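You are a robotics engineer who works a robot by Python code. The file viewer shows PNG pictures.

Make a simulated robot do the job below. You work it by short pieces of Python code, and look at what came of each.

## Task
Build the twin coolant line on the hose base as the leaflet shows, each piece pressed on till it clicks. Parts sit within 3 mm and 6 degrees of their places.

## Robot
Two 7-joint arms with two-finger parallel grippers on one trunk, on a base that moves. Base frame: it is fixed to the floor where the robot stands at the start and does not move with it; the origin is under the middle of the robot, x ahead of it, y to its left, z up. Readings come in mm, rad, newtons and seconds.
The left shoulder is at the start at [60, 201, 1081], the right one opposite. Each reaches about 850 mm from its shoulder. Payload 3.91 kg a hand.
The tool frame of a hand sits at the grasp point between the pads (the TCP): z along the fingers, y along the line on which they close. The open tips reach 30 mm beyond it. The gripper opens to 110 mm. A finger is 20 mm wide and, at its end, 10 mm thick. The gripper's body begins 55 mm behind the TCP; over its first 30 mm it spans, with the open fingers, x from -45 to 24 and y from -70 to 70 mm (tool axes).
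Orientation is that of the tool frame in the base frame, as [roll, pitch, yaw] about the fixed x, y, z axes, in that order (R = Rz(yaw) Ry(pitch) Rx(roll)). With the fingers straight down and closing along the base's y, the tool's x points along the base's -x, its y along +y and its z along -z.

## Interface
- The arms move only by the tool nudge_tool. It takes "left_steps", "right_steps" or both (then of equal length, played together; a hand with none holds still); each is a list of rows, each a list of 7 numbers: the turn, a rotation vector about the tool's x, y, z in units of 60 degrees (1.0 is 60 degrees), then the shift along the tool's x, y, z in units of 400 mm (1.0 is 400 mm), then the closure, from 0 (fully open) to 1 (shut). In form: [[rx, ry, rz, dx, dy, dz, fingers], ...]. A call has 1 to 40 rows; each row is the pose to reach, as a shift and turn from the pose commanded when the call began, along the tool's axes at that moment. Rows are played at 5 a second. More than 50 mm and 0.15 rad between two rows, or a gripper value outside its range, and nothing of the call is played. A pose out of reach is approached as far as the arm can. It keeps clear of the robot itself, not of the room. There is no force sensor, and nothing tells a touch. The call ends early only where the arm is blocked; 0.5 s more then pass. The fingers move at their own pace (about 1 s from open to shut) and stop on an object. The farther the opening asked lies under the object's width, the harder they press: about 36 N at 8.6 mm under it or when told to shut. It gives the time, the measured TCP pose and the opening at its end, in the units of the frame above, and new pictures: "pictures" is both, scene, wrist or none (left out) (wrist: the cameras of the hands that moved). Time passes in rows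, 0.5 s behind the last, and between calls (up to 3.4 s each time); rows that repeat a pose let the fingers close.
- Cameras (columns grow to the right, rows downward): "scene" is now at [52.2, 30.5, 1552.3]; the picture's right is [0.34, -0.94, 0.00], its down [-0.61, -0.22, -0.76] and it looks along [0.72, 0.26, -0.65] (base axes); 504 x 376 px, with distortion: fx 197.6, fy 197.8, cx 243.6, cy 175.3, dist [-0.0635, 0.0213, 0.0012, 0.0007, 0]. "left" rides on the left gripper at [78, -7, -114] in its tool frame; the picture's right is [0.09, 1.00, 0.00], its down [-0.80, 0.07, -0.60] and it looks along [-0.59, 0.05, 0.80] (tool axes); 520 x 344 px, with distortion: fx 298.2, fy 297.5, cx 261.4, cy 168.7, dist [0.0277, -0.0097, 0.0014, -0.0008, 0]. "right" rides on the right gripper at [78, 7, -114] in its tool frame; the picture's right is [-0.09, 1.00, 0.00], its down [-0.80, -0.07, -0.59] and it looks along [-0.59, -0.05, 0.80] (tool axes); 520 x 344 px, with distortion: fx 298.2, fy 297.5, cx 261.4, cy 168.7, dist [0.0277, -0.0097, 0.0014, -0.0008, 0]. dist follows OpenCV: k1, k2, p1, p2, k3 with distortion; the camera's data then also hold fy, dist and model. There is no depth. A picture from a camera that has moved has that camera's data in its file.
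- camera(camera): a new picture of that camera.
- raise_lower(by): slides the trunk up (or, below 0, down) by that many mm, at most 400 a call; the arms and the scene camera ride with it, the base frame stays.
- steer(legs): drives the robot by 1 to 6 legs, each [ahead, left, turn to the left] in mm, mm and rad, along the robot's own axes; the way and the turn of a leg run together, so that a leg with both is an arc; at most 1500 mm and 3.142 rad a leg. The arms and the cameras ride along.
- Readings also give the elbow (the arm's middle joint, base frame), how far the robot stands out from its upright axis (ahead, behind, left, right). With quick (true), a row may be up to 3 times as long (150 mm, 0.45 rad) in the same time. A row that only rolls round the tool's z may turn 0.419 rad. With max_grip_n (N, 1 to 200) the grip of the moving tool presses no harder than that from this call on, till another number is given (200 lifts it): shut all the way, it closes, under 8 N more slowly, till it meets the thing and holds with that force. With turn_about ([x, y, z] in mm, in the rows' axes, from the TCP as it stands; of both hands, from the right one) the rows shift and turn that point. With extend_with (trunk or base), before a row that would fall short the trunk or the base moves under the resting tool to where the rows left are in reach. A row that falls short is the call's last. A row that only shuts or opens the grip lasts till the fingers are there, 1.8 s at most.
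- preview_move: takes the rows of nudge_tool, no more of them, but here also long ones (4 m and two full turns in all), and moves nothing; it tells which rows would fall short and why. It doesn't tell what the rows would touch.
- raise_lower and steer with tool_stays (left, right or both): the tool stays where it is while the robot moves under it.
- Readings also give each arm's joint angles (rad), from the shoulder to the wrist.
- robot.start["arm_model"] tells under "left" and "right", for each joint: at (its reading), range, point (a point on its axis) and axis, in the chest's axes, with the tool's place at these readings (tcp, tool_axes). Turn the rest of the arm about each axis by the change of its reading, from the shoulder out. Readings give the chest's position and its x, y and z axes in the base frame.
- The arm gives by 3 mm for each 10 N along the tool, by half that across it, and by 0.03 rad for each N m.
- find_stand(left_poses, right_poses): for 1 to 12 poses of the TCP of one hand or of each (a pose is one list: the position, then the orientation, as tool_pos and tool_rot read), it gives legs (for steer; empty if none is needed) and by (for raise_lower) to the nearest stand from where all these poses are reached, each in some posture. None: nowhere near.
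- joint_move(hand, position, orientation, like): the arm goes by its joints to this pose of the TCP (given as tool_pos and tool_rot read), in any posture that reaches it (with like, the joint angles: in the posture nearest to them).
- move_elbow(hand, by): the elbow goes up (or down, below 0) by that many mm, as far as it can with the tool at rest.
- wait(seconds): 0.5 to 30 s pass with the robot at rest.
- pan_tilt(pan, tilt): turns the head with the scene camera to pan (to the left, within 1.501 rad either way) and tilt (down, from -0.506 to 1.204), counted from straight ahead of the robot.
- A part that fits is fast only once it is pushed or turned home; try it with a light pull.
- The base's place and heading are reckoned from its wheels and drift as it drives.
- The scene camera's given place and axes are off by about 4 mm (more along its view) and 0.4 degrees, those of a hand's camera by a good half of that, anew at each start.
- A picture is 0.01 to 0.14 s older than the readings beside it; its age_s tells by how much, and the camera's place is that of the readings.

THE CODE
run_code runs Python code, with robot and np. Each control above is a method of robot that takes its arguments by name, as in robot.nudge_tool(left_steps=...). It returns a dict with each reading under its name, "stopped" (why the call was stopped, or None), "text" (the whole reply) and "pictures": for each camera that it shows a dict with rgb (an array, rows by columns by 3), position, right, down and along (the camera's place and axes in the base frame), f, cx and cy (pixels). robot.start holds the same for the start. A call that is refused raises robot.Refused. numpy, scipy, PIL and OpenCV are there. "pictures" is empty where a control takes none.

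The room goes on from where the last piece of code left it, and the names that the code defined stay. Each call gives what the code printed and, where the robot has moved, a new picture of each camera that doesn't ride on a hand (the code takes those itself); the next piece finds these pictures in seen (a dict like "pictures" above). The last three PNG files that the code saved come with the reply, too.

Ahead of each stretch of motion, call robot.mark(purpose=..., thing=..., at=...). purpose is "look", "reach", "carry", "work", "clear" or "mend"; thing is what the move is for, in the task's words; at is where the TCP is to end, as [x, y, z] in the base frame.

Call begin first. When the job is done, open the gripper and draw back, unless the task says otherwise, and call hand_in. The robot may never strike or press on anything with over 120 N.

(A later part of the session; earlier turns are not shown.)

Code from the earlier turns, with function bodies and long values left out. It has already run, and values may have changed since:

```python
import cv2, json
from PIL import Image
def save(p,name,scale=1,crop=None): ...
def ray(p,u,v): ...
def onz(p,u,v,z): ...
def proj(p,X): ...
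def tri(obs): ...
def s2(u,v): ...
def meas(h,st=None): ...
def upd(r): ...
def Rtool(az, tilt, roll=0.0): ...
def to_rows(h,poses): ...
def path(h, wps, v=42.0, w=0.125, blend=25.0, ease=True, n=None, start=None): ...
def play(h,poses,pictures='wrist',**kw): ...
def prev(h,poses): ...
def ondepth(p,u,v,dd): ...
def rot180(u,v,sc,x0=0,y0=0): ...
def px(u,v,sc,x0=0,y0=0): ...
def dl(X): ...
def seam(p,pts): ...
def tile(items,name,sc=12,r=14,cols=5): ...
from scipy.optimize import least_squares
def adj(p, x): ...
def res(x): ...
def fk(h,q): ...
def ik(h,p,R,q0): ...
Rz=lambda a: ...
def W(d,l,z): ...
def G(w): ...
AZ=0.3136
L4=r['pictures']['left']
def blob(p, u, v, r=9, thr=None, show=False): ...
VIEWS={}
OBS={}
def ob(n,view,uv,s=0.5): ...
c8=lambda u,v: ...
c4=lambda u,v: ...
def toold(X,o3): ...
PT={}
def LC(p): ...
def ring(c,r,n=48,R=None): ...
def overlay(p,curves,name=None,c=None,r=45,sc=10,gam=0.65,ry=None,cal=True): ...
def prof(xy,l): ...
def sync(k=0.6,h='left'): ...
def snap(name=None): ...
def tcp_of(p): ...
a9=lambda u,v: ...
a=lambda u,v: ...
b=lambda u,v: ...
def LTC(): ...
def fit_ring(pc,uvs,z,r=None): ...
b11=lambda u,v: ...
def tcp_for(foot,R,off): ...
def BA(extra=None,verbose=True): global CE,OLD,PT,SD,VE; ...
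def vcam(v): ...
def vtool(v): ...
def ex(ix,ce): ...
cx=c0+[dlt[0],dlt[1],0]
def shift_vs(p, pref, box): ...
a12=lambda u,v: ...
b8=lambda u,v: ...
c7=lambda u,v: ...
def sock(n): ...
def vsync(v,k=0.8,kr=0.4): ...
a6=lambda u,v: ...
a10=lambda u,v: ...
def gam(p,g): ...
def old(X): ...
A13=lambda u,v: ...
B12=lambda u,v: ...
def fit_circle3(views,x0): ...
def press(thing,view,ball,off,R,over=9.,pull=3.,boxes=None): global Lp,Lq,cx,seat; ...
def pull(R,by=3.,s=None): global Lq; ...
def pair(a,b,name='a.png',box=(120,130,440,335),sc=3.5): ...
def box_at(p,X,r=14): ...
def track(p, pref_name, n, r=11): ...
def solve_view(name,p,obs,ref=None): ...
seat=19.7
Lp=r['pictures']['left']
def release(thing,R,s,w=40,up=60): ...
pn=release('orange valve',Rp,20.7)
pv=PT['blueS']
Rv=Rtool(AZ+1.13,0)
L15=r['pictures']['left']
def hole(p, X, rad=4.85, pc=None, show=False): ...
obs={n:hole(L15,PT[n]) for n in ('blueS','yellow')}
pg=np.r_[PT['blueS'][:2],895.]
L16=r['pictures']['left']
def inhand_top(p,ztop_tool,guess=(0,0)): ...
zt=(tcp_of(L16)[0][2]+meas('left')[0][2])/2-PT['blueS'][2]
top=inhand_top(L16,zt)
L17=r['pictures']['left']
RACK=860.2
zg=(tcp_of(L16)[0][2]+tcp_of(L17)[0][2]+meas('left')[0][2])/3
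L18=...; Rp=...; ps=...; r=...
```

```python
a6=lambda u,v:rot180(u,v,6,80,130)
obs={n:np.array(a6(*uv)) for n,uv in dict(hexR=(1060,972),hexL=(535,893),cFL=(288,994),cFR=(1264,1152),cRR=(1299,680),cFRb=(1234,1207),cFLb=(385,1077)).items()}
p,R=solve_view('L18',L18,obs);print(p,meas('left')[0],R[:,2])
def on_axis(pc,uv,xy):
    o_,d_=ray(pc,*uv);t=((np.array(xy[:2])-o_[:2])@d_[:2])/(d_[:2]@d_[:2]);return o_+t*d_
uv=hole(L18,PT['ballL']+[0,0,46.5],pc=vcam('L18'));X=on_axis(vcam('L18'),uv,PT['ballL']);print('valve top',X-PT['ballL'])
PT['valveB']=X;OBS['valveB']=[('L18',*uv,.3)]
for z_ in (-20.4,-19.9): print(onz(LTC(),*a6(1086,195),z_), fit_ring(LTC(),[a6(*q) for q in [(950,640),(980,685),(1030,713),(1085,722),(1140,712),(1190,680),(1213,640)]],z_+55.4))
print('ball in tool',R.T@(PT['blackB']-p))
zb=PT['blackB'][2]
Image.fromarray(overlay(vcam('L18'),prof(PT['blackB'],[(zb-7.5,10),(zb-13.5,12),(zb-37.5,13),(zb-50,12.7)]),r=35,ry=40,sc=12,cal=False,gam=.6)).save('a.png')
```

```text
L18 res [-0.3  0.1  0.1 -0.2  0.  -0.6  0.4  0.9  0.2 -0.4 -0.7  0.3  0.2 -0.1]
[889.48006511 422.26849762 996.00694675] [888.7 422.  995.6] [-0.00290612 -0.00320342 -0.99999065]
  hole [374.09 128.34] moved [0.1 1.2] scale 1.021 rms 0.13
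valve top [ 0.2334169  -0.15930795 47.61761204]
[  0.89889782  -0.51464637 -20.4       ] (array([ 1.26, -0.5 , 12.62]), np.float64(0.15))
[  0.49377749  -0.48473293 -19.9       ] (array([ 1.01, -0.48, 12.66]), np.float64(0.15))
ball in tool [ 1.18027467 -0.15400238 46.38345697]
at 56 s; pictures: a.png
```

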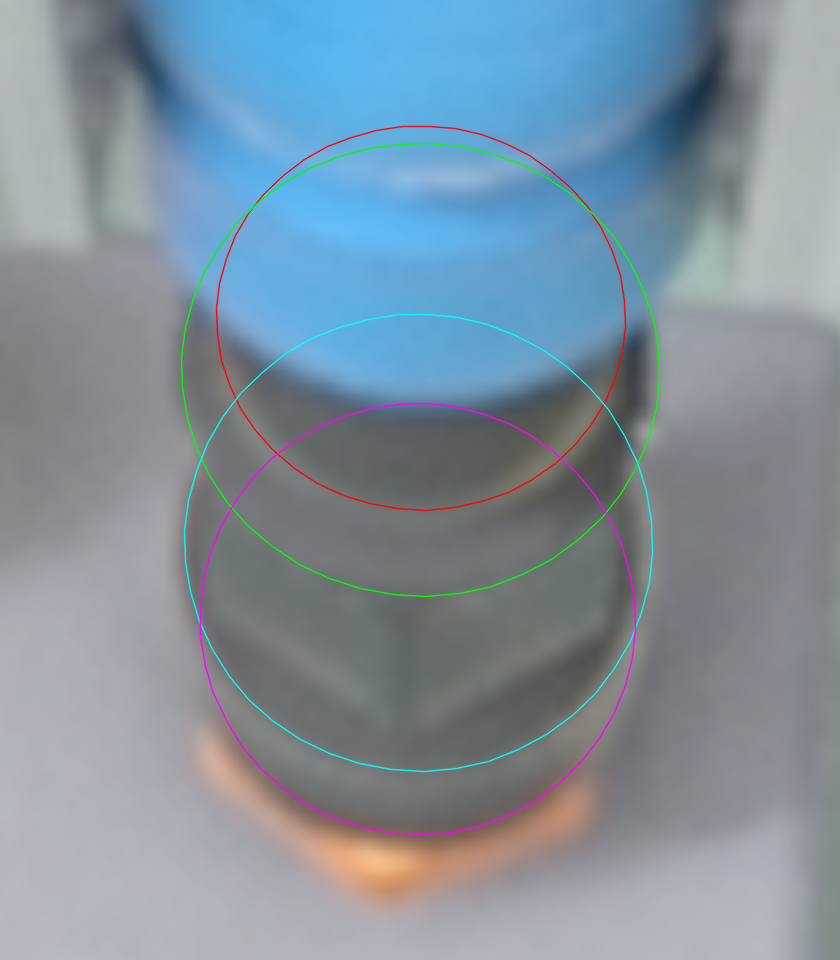

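```python
INS=11.5
def check(ref,names,ball):
    out=[]
    for nm,q in (('pressed',Lp),):
        obs={n:track(q,ref,n,12 if n.endswith('B') else 8) for n in names}
        p,R=solve_view('tmp',q,obs);tr=vtool(ref)[0][2]-p[2];print(nm,p.round(1),'travel',round(tr,2),'ball in tool',(R.T@(ball-p)).round(2));del VIEWS['tmp']
    return tr
for n,uv in obs.items(): OBS[n].append(('L18',*uv,.8))
tr=press('short blue hose piece','L18',PT['blackB'],np.array([1.1,-0.5,35.0]),Rp,over=12.5)
tr=check('L18',['valveB','hexR','cFL','cFR'],PT['blackB'])
print('slip',shift_vs(Lp,L18,(240,160,278,195)))
if abs(tr-seat)<2.5:
    pull(Rp,4.,tr)
    print('valve',shift_vs(Lq,Lp,box_at(Lp,PT['valveB'])),'hex',shift_vs(Lq,Lp,box_at(Lp,PT['hexR'],9)),'piece',shift_vs(Lq,Lp,(240,160,278,195)))
    pair(Lp,Lq,box=(60,130,380,335))
else: pair(L18,Lp,box=(60,130,380,335))
```

```text
trim [ -0.19   0.28 -11.38] seat 22.9
left t 58.3 stopped None pos [888.2 422.  973.8] err [-0.2 -0.5 12.6] rot err [-0.0013 -0.0013 -0.0044] w 25.5
travel 22.7 expected 22.9
tmp res [ 0.1  0.2 -0.4 -0.6 -0.1 -0.8  0.4  1.2]
pressed [887.4 422.5 972.9] travel 23.13 ball in tool [-0.66 -0.93 23.25]
slip [-0.03  0.08]
left t 59.4 stopped None pos [887.9 421.8 973.2] err [-0.5 -0.7 -4.2] rot err [ 0.0006  0.0093 -0.0054] w 25.5
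valve [ 0.33 -0.98] hex [-0.19  0.11] piece [-0.03  0.06]
at 59 s; pictures: scene, a.png
```

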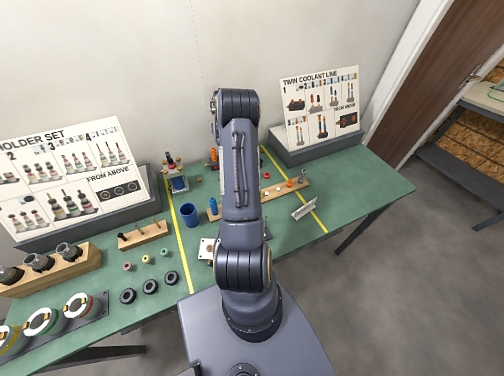

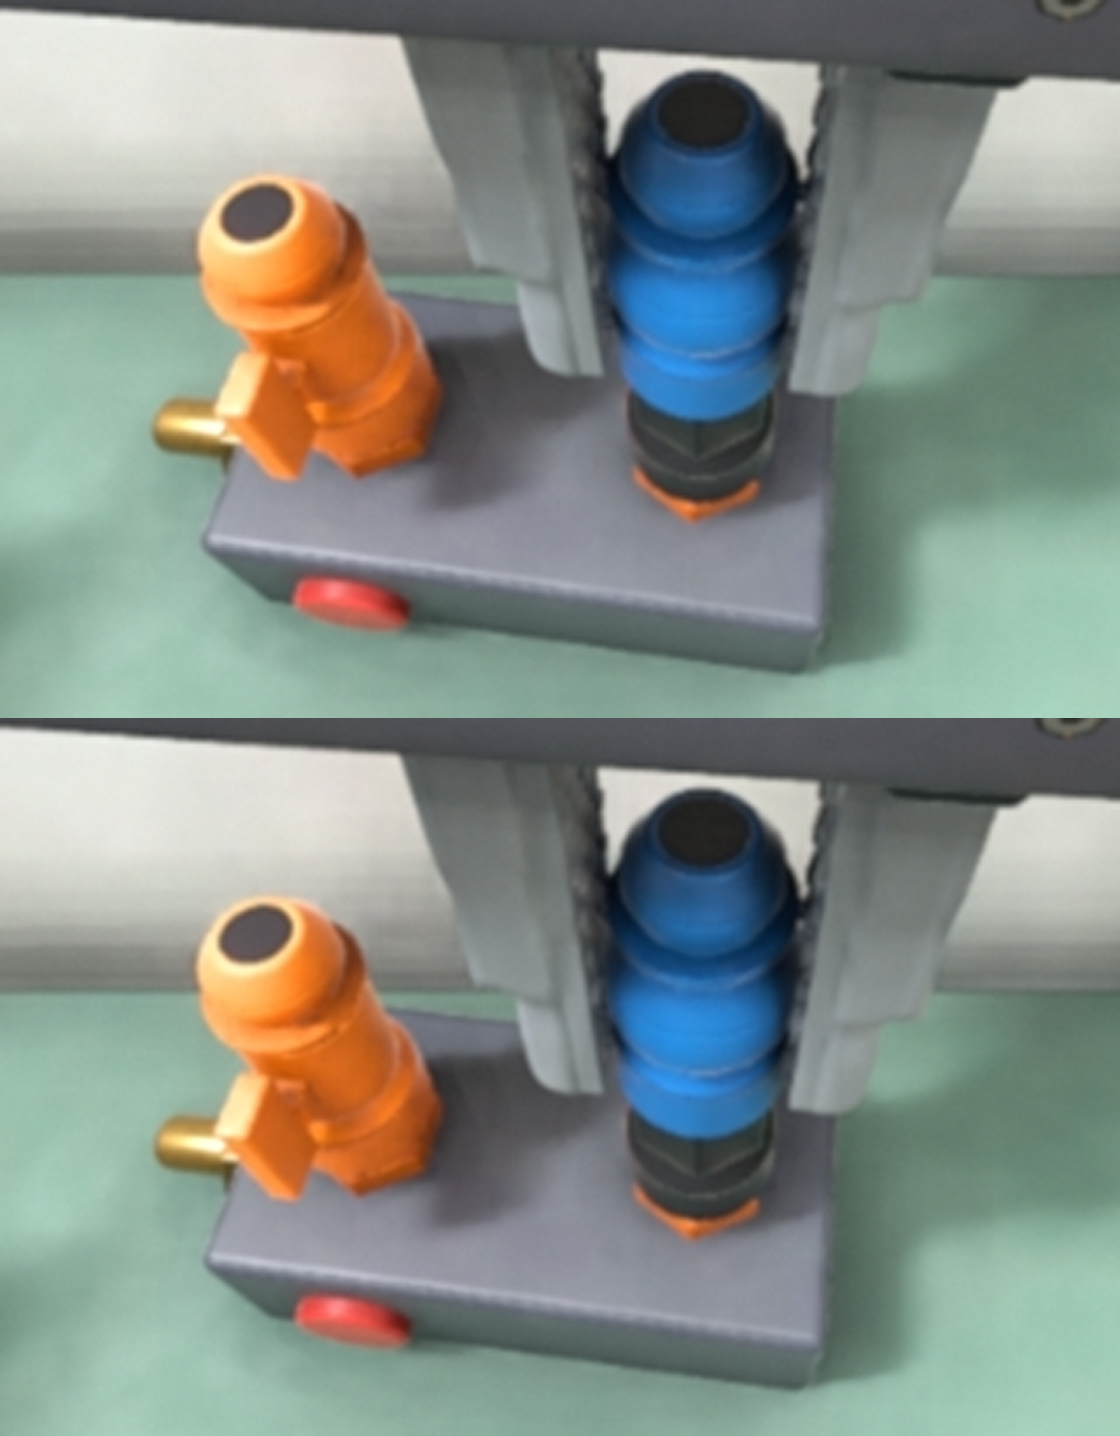

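```python
def release(thing,R,s,w=40,up=60,dxy=(0,0)):
    global Lr
    pn=cx-[0,0,s]+[*dxy,0]
    robot.mark(purpose='clear',thing=thing,at=(pn+[0,0,up]).round().tolist())
    Lr=play('left',[(pn,R,1),(pn,R,1),(pn,R,G(w))])['pictures']['left'];return pn
pn=release('short blue hose piece',Rp,tr,dxy=(1.0,0))
def view_from(name,q,ref,names):
    obs={n:track(q,ref,n,12 if n.endswith('B') else 8) for n in names};return solve_view(name,q,obs)
p,R=view_from('L19',Lr,'L18',['valveB','hexR','cFL','cFR']);print(p)
print('piece shift on release',shift_vs(Lr,Lp,(245,165,275,195)),shift_vs(Lr,Lq,(245,165,275,195)))
zb=972.9+20.4
save(gam(Lr,.6),'a.png',10,(205,140,315,290))
print(proj(vcam('L19'),np.r_[PT['ballR'][:2],zb]))
```

```text
left t 60.7 stopped None pos [890.8 423.6 974. ] err [1.4 1.1 0.6] rot err [ 0.0003  0.0062 -0.0064] w 40.5
L19 res [-0.1  0.1 -0.  -0.3 -0.2 -0.7  0.2  0.7]
[891.35047654 422.9661224  973.01153803]
piece shift on release [ 0.85 -4.18] [ 0.86 -4.19]
[[259.14194818 174.78449608]]
at 61 s; pictures: scene, a.png
```

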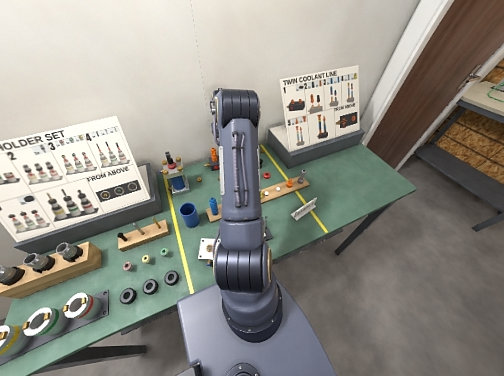

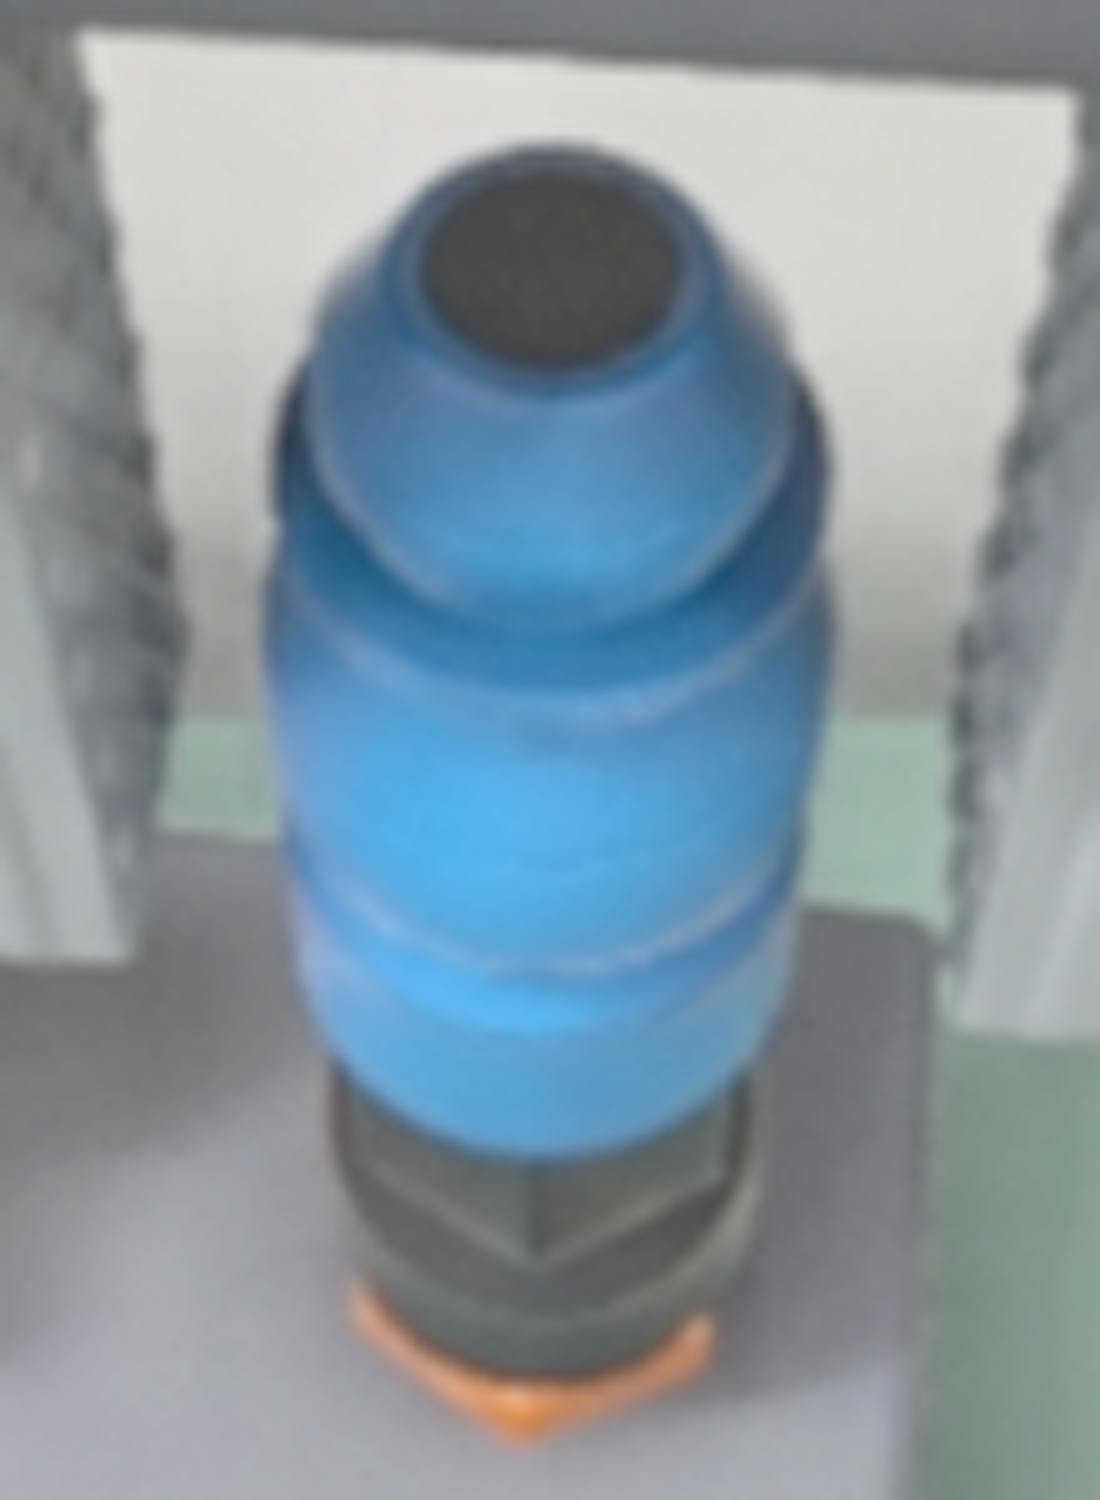

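```python
PT['blueSB']=np.r_[PT['ballR'][:2],993.6]
c=[dl(onz(vcam('L4'),*rot180(u,v,3),849.5)) for u,v in [(175,420),(337,442),(186,745),(60,846)]];print(c)
if c[1][0]>835:
    pv=W(731.9,283.7,956);Rv=Rtool(AZ,0)
    robot.mark(purpose='reach',thing='long blue hose piece',at=[*pv[:2].round().tolist(),912])
    ps=path('left',[(pn+[0,0,76],Rp,G(40)),(W(860,190,1050),Rv,G(40)),(W(745,275,1040),Rv,G(40)),(np.r_[pv[:2],1006],Rv,G(40))],v=40,blend=20)
    r=play('left',ps+[ps[-1]],pictures='both');L20=r['pictures']['left'];print(r['left_joint angles'])
    save(L20['rgb'][::-1,::-1],'l.png',3)
```

```text
[array([884.4, 422. , 849.5]), array([879.1, 350.2, 849.5]), array([746.5, 348.3, 849.5]), array([712. , 370.3, 849.5])]
left t 64.2 stopped None pos [ 611.3  491.1 1007.8] err [-1.6  0.7  1.8] rot err [ 0.0022  0.0018 -0.    ] w 40.5
[0.906, -0.265, -0.531, 2.155, -0.234, 0.88, 0.258]
at 64 s; pictures: scene, l.png
```

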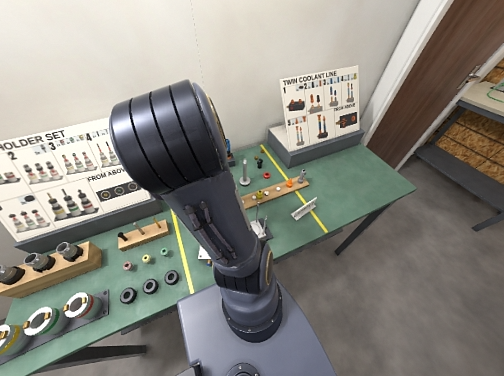

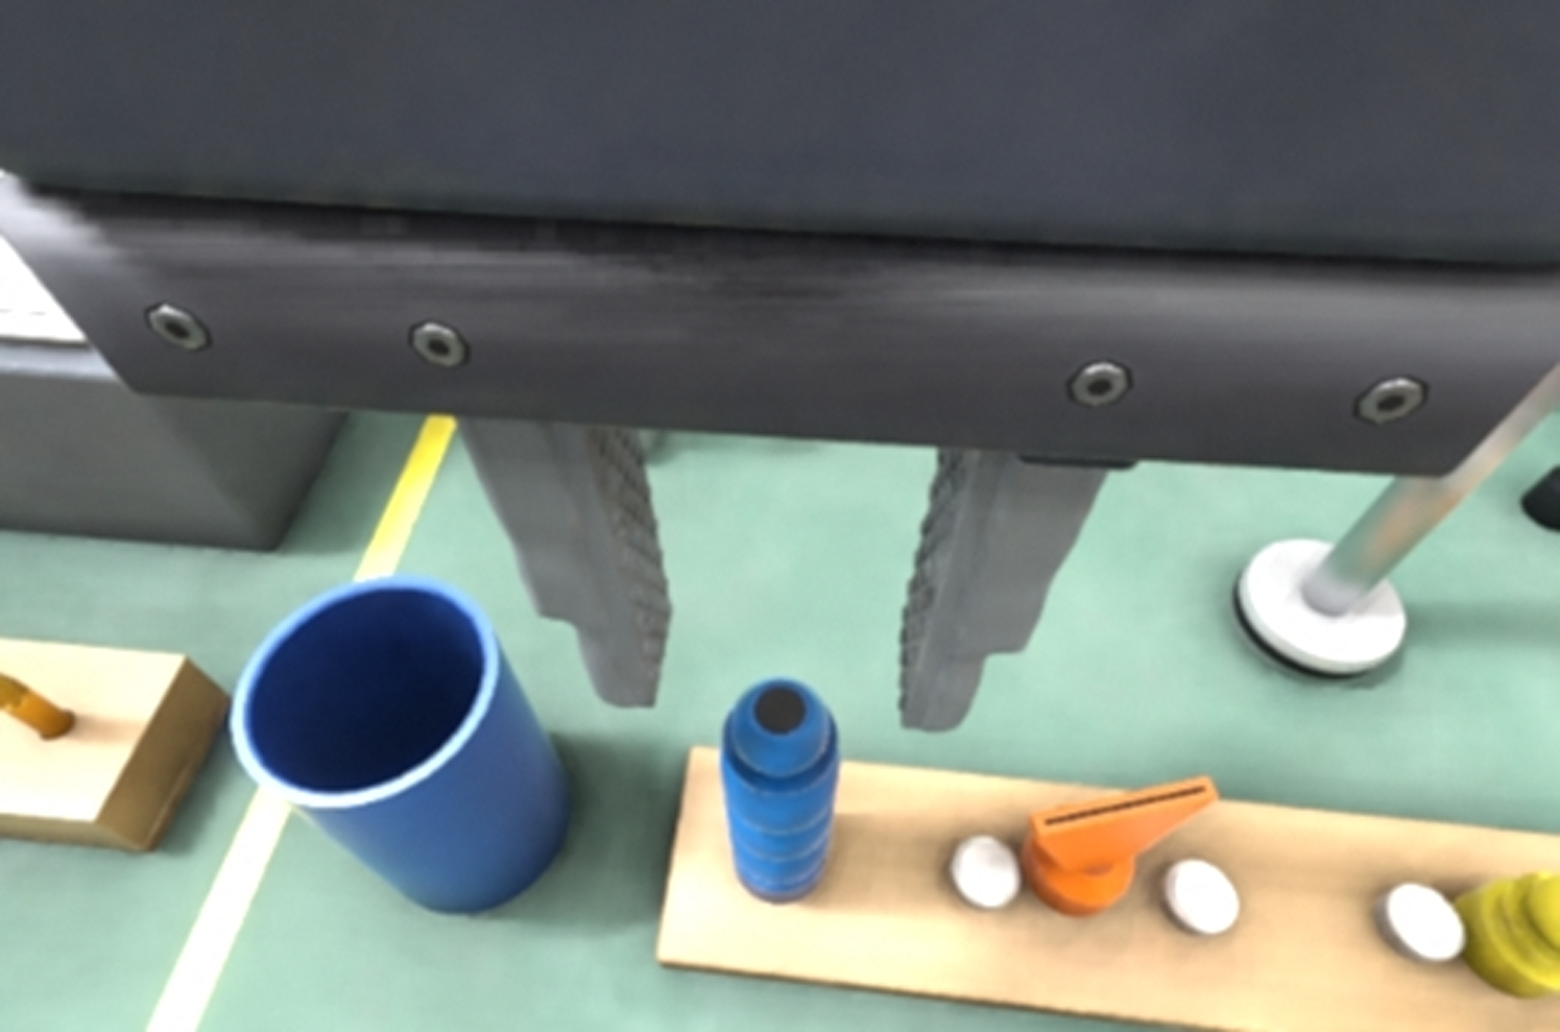

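```python
save(L20['rgb'][::-1,::-1],'a.png',12,(310,250,420,320))
VIEWS['L20']=(L20,1,0)
ob('blueL','L4',hole(L4,pv,pc=vcam('L4')),.3);ob('blueL','L20',hole(L20,pv),.3)
ob('peg1','L20',rot180(986,872,3),.7);ob('peg2','L20',rot180(1202,896,3),.7);ob('peg3','L20',rot180(1424,921,3),.7);ob('rackFL','L20',rot180(657,961,3),.7)
ob('slotL','L20',rot180(1045,823,3),.5);ob('slotR','L20',rot180(1206,789,3),.5)
ob('slotL','L4',rot180(153,247,8,150,220),.5);ob('slotR','L4',rot180(562,163,8,150,220),.5)
for n in ('L12','L15','Lp2','L19'):
    if n!='L12': VIEWS.pop(n,None)
OBS['blueS'].append(('L15',261.64,104.54,.3));OBS['yellow'].append(('L15',279.13,133.45,.3));VIEWS['L15']=(L15,1,0)
keep={k:PT[k].copy() for k in ('ballR','ballL')}
BA(ex,['blueL','slotL','slotR','yellow','grey','rnd','rackFL','peg1','ballR','ballL'])
for k,b_ in (('blackB','ballR'),('blueSB','ballR'),('valveB','ballL')): PT[k]=PT[k]+PT[b_]-keep[b_]
e=PT['slotL']-PT['slotR'];print('flat normal az',np.arctan2(e[1],e[0])-np.pi/2,dl((PT['slotL']+PT['slotR'])/2))
print('tube top',[dl(onz(vcam('L20'),*rot180(500,660,3),z)) for z in (930,945,960)])
Image.fromarray(overlay(vcam('L20'),prof(PT['blueL'],[(PT['blueL'][2],4.8),(PT['blueL'][2]-13.5,12),(860.2,12.7)]),r=35,ry=45,sc=10,cal=False,gam=.8)).save('b.png')
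```

```text
hole [458.62 129.5 ] moved [-0. -0.] scale 1.035 rms 0.14
  hole [259.49 107.26] moved [0.6 1.3] scale 1.08 rms 0.58
cost 49.8 left mount [-9.0000e-04  4.0000e-04  1.6000e-03  5.7950e-01  1.3193e+00  6.0008e+00] sd [0.0017 0.0017 0.0016 0.4679 0.5447 0.8916]
blueL [732.9 284.6 955.2] [0.6 0.7 1.3]
slotL [731.3 222.9 909.8] [0.6 0.6 1.6]
slotR [743.  185.  910.6] [0.7 0.5 1.6]
yellow [729.2  93.6 894.6] [0.4 0.4 1.1]
grey [ 726.4 -105.3  934.6] [2.5 2.  3.7]
rnd [729.4 -50.9 905.3] [4.5 1.4 9.3]
rackFL [703.4 314.1 858.2] [0.6 1.  1.8]
peg1 [731.5 228.5 866.9] [0.8 0.7 2. ]
ballR [973.7 135.7 911.2] [0.7 0.5 1.4]
ballL [982.3 199.6 911.2] [0.6 0.7 1.4]
flat normal az 0.6037197909743877 [737.2 203.9 910.2]
tube top [array([750.8, 352.3, 930. ]), array([743.4, 346.3, 945. ]), array([736. , 340.4, 960. ])]
at 64 s; pictures: a.png, b.png
```

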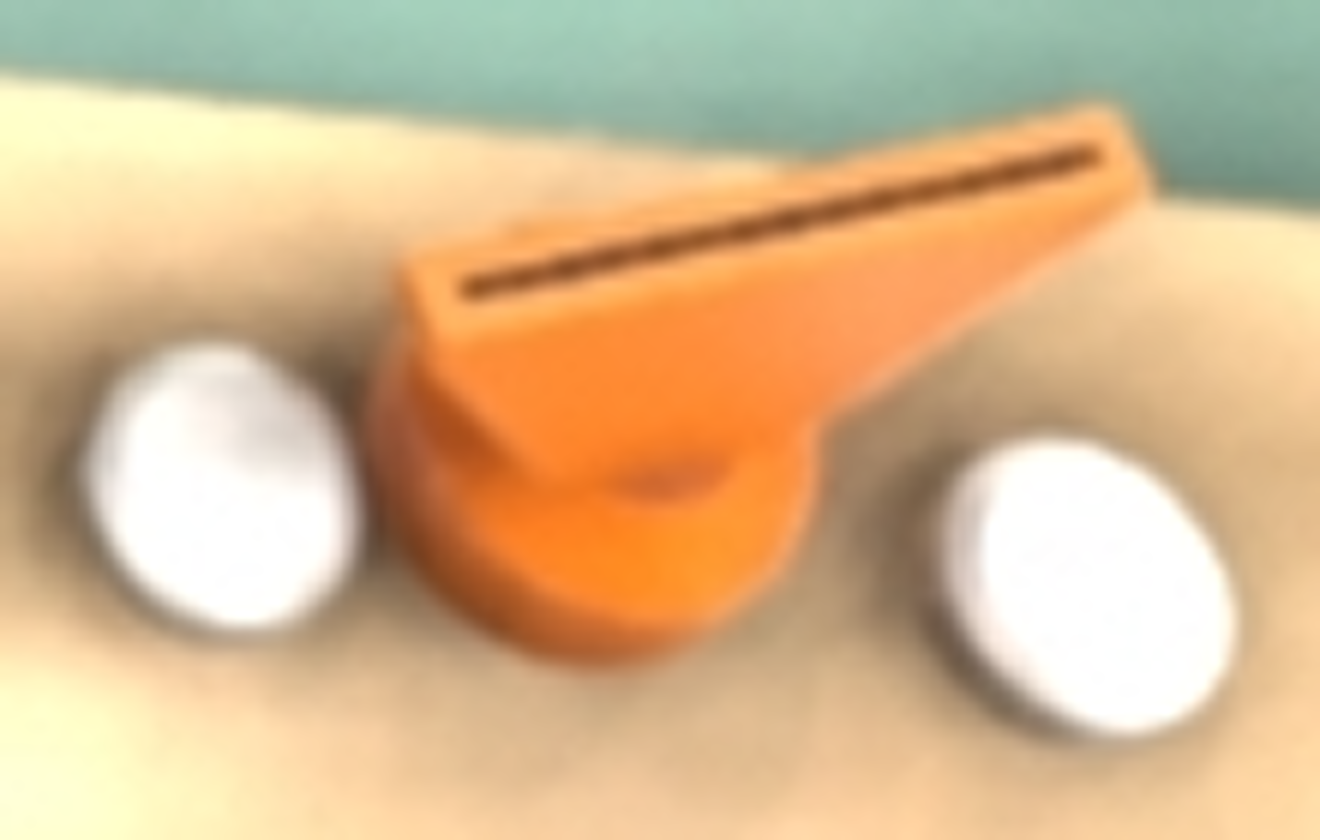

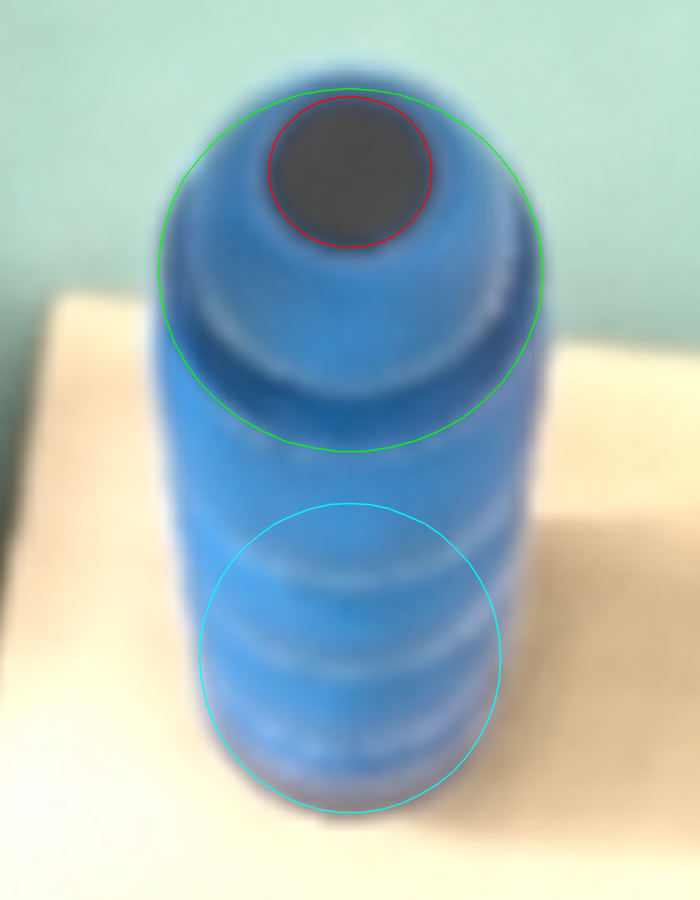

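```python
vsync('L20',0.7,0.3)
pg=np.r_[PT['blueL'][:2],912.]
r=play('left',path('left',[(np.r_[pg[:2],975],Rv,G(38)),(pg,Rv,G(38))],v=24,blend=8)+[(pg,Rv,G(38))]);L21=r['pictures']['left']
zt=PT['blueL'][2]
Image.fromarray(overlay(L21,prof(PT['blueL'],[(zt-13.5,12),(860.2,12.7),(872.5,13)]),r=80,ry=75,sc=7,gam=.8)).save('a.png')
print(tcp_of(L21)[0]-pg)
```

```text
left t 65.9 stopped None pos [615.5 492.  911.1] err [ 1.8  0.5 -0.9] rot err [ 0.0047 -0.0027 -0.    ] w 37.5
[ 2.65491108  1.68081626 -1.62870602]
at 66 s; pictures: scene, a.png
```

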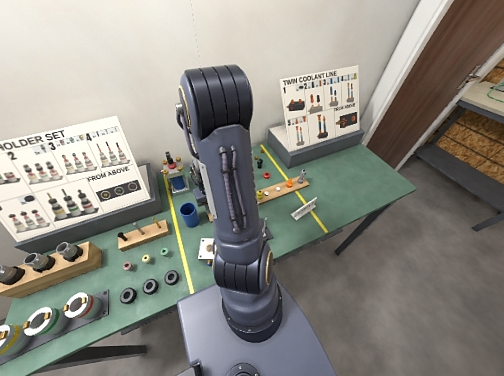

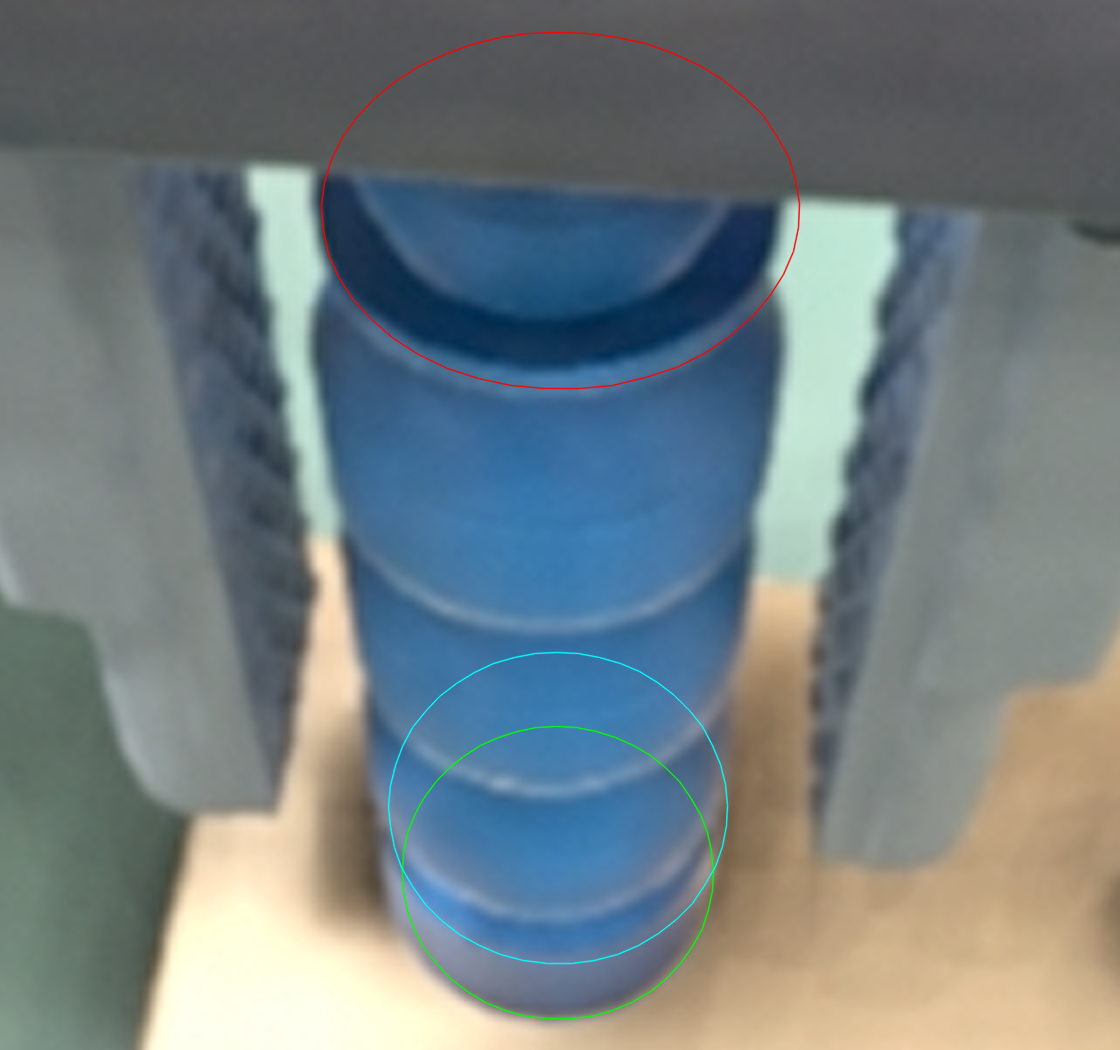

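```python
pg2=pg+Rv@np.array([1.8,0,0])
r=play('left',[(pg2,Rv,G(37.5)),(pg2,Rv,1.0),(pg2,Rv,1.0)]);L22=r['pictures']['left']
zg=(tcp_of(L21)[0][2]+tcp_of(L22)[0][2]+meas('left')[0][2]+911.1)/4
if 20<r['left_gripper_width']<29:
    sync(0.4)
    Rp=Rtool(0.22,0)
    off=np.array([0.8,-0.4,zg-RACK]);print(off)
    tB=tcp_for(PT['valveB']+[0,0,12],Rp,off)
    robot.mark(purpose='carry',thing='long blue hose piece',at=(tB-[0,0,24]).round().tolist())
    ps=path('left',[(pg2+[0,0,50],Rv,1),(W(850,240,1045),Rp,1),(tB+[0,0,36],Rp,1),(tB,Rp,1)],v=36,blend=18)
    r=play('left',ps+[ps[-1]],pictures='both');L23=r['pictures']['left'];print(r['left_joint angles'])
    save(L23['rgb'][::-1,::-1],'l.png',6,(180,130,440,344))
```

```text
left t 66.9 stopped None pos [615.3 491.4 911.3] err [ 3.4  0.4 -0.7] rot err [ 0.0047 -0.0027 -0.    ] w 25.7
[ 0.8        -0.4        50.81887529]
left t 70.5 stopped None pos [ 878.6  486.7 1021.2] err [ 0.7  1.  -0.5] rot err [0.004  0.003  0.0026] w 25.7
[1.03, 0.499, -0.611, 1.077, 0.272, 1.293, -0.07]
at 71 s; pictures: scene, l.png
```

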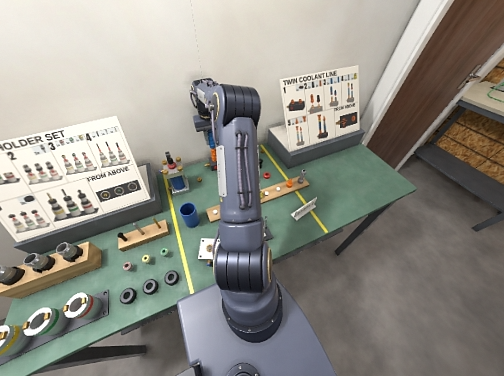

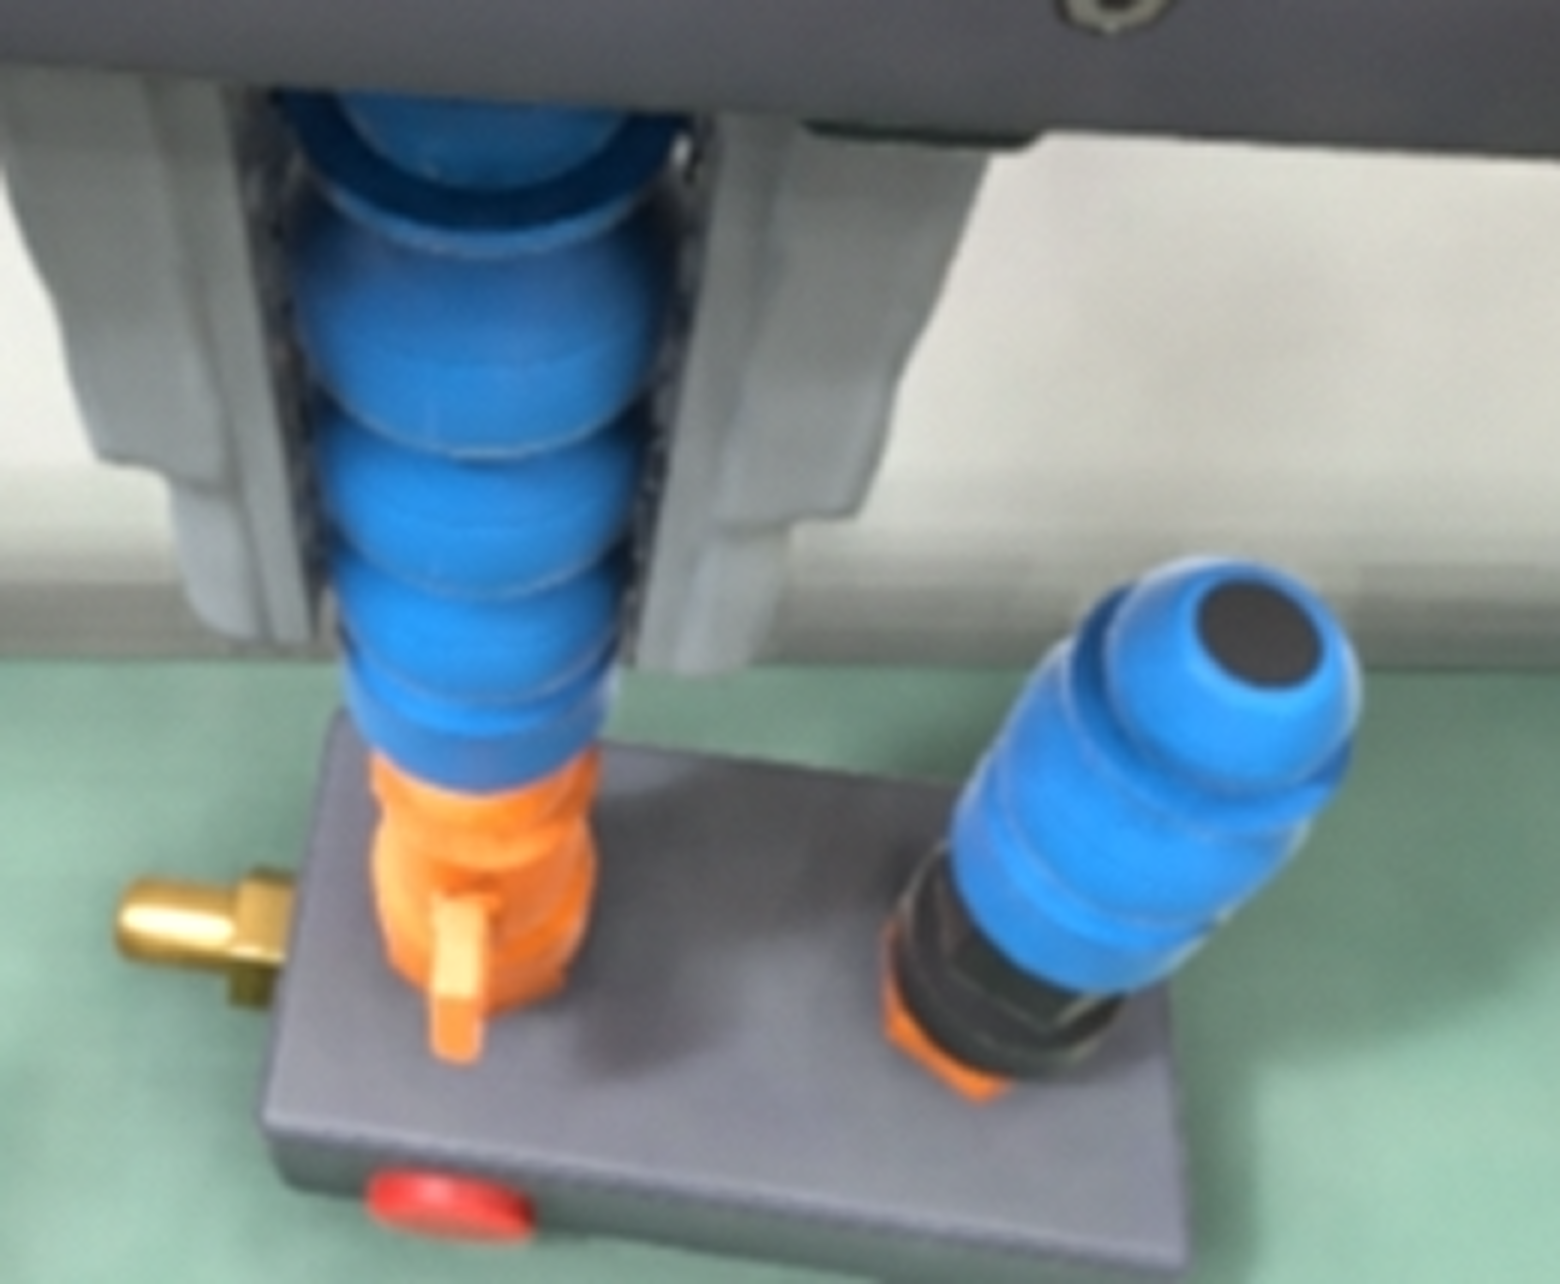

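```python
a6=lambda u,v:rot180(u,v,6,180,130)
obs={n:np.array(a6(*uv)) for n,uv in dict(hexR=(980,1105),cFL=(258,1124),cFR=(1192,1262),cRL=(332,708),cFLb=(284,1184)).items()}
p,R=solve_view('L23',L23,obs);print(p,meas('left')[0],R[:,2])
uv=hole(L23,PT['blueSB'],pc=vcam('L23'));X=on_axis(vcam('L23'),uv,PT['ballR']);print('blueS top',X-PT['ballR'])
obs['blueSB']=uv
p,R=solve_view('L23',L23,obs);print(p)
for n,uv in obs.items(): OBS.setdefault(n,[]).append(('L23',*uv,.8))
rim=[a6(*q) for q in [(352,722),(375,755),(420,784),(478,796),(535,785),(580,758),(607,722)]]
print(fit_ring(LTC(),rim,off[2]),fit_ring(LTC(),rim,off[2],12.65))
print('ball in tool',R.T@(PT['valveB']-p))
zb=PT['valveB'][2]
Image.fromarray(overlay(vcam('L23'),prof(PT['valveB'],[(zb-7.5,10),(zb-13.5,12),(zb-45.5,13)]),r=35,ry=40,sc=12,cal=False,gam=1.3)).save('a.png')
```

```text
L23 res [ 0.4  1.1  0.1 -0.  -0.1 -1.1 -0.6  0.4  0.1 -0.2]
[ 878.2141845   486.054245   1021.11691197] [ 878.6  486.7 1021.2] [-5.80097422e-03  7.14318234e-04 -9.99982919e-01]
  hole [129.73 107.71] moved [0.1 1.7] scale 1.02 rms 0.15
blueS top [ 0.24003447  0.45780033 83.38859867]
L23 res [ 0.3  1.4  0.2  0.2 -0.3 -0.9 -0.5  0.6  0.1 -0.1 -0.1 -0.8]
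[ 877.99280157  485.84488572 1020.70373798]
(array([ 0.5 , -0.21, 13.72]), np.float64(0.08)) (array([ 1.84, -0.32, 13.  ]), np.float64(0.48))
ball in tool [ 0.64430512 -0.65586545 61.83871225]
at 71 s; pictures: a.png
```

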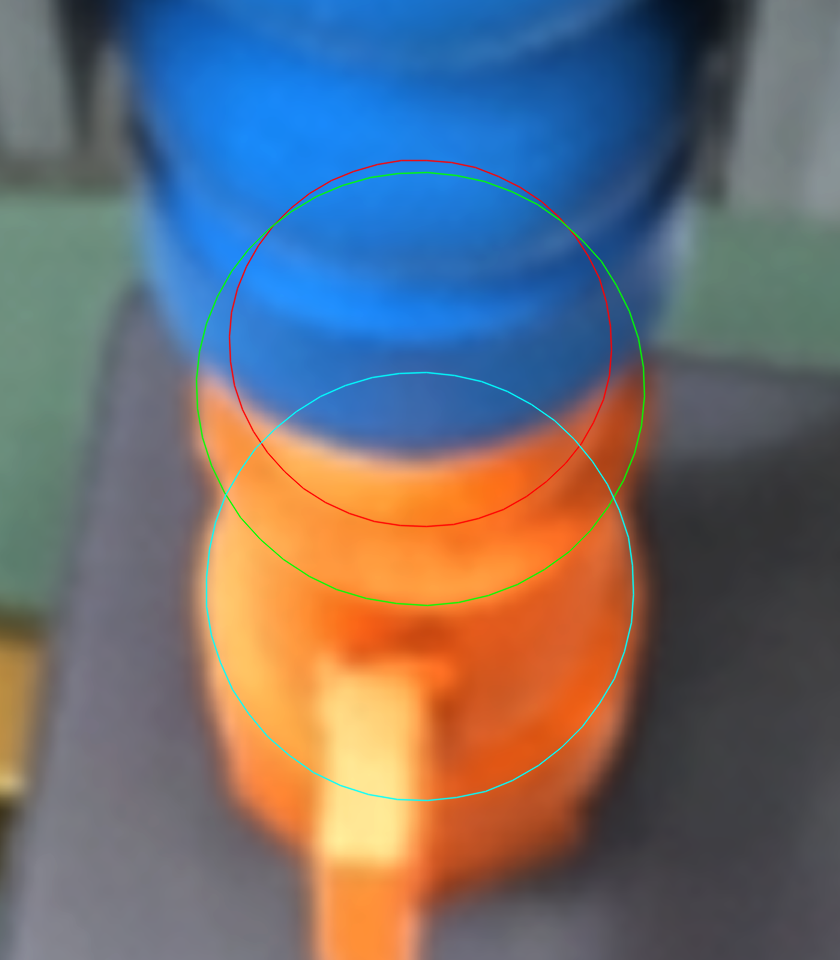

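```python
PT['blueSB'][2]=PT['ballR'][2]+82.8
tr=press('long blue hose piece','L23',PT['valveB'],np.array([1.6,-0.3,50.8]),Rp,over=12.5)
tr=check('L23',['blueSB','hexR','cFL','cRL'],PT['valveB'])
print('slip',shift_vs(Lp,L23,(240,130,278,180)))
if abs(tr-seat)<2.5:
    pull(Rp,4.,tr)
    print('blueS',shift_vs(Lq,Lp,box_at(Lp,PT['blueSB'])),'hex',shift_vs(Lq,Lp,box_at(Lp,PT['hexR'],9)),'piece',shift_vs(Lq,Lp,(240,130,278,180)))
    pair(Lp,Lq,box=(160,135,480,340))
else: pair(L23,Lp,box=(160,135,480,340))
```

```text
trim [  0.96  -0.12 -11.04] seat 22.5
left t 72.8 stopped None pos [877.9 485.1 996.5] err [-1.  -0.5  9.9] rot err [0.004  0.003  0.0026] w 25.7
travel 24.9 expected 22.5
tmp res [-0.  -1.3  0.6 -0.9 -0.  -2.6 -0.5  6.6]
pressed [879. 485. 997.] travel 23.65 ball in tool [ 1.59  0.33 38.19]
slip [-0.02  0.03]
left t 74.3 stopped None pos [ 880.9  486.  1003.8] err [2.  0.4 1.8] rot err [ 0.001  -0.0018  0.0026] w 25.7
blueS [ 5.15 -9.13] hex [ 2.07 -4.86] piece [-0.1   0.07]
at 74 s; pictures: scene, a.png
```

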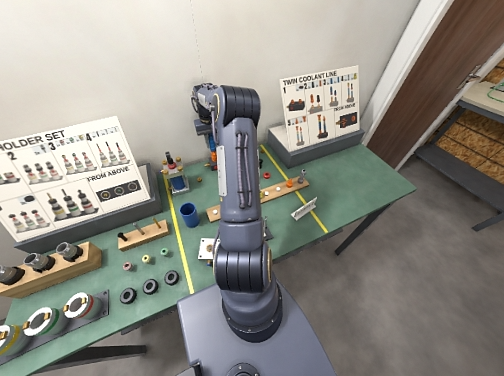

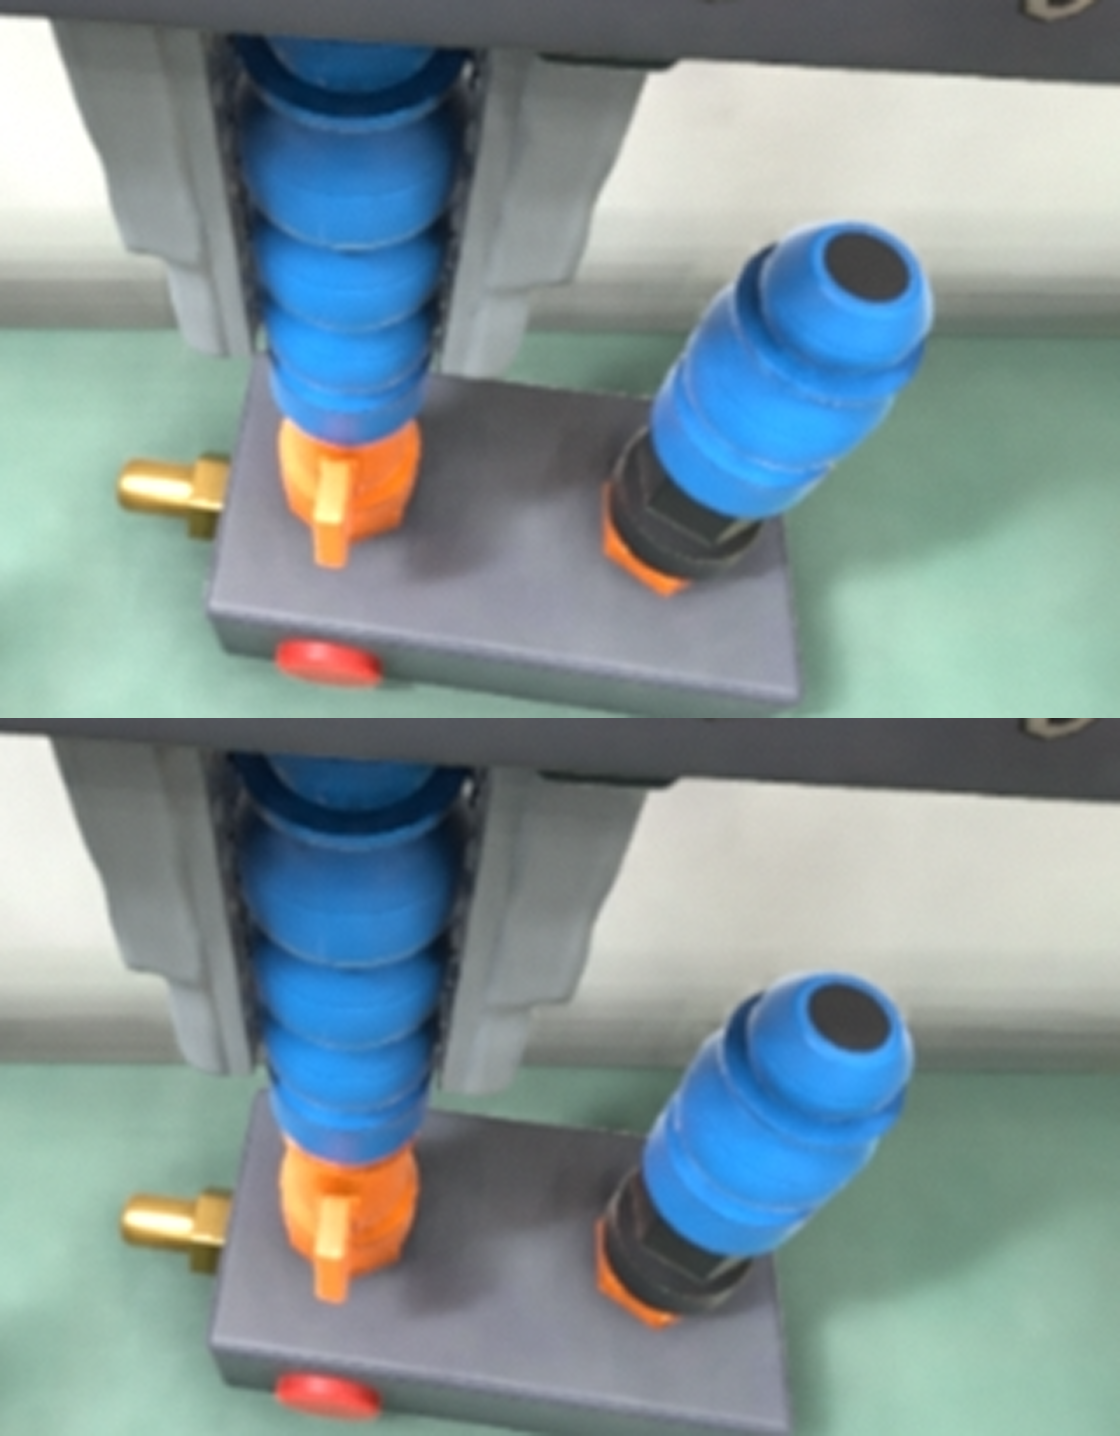

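```python
robot.mark(purpose='mend',thing='long blue hose piece',at=(cx-[0,0,4]).round().tolist())
r=play('left',[(cx-[0,0,d],Rp,1) for d in (15,9,5,4,4)]);L24=r['pictures']['left']
p,R=view_from('L24',L24,'L23',['blueSB','hexR','cFL','cRL']);print(p,R[:,2],'ball in tool',R.T@(PT['valveB']-p),'slip',shift_vs(L24,L23,(240,130,278,180)))
zb=PT['valveB'][2]
Image.fromarray(np.hstack([overlay(vcam('L24'),prof(PT['valveB'],[(zb-7.5,10),(zb-13.5,12),(zb-45.5,13)])+[ring([0,0,0],12.7)@R.T+p+R@np.array([1.6,-0.3,50.8])],r=35,ry=40,sc=10,cal=False,gam=1.3,c=(260,100)),
  overlay(Lp,[np.array([PT['valveB']])],r=35,ry=40,sc=10,gam=1.3,c=(260,100))])).save('a.png')
```

```text
left t 75.5 stopped None pos [ 879.6  484.8 1018.4] err [ 0.7 -0.8  0.7] rot err [0.0006 0.0001 0.0026] w 25.7
L24 res [-0.5 -0.6  0.3  1.1  0.3  0.   0.  -0.5]
[ 879.02401948  484.72906064 1018.30694435] [-0.00219681  0.00177942 -0.999996  ] ball in tool [ 1.54534575  0.68901748 59.44491985] slip [0.01 0.05]
at 76 s; pictures: scene, a.png
```

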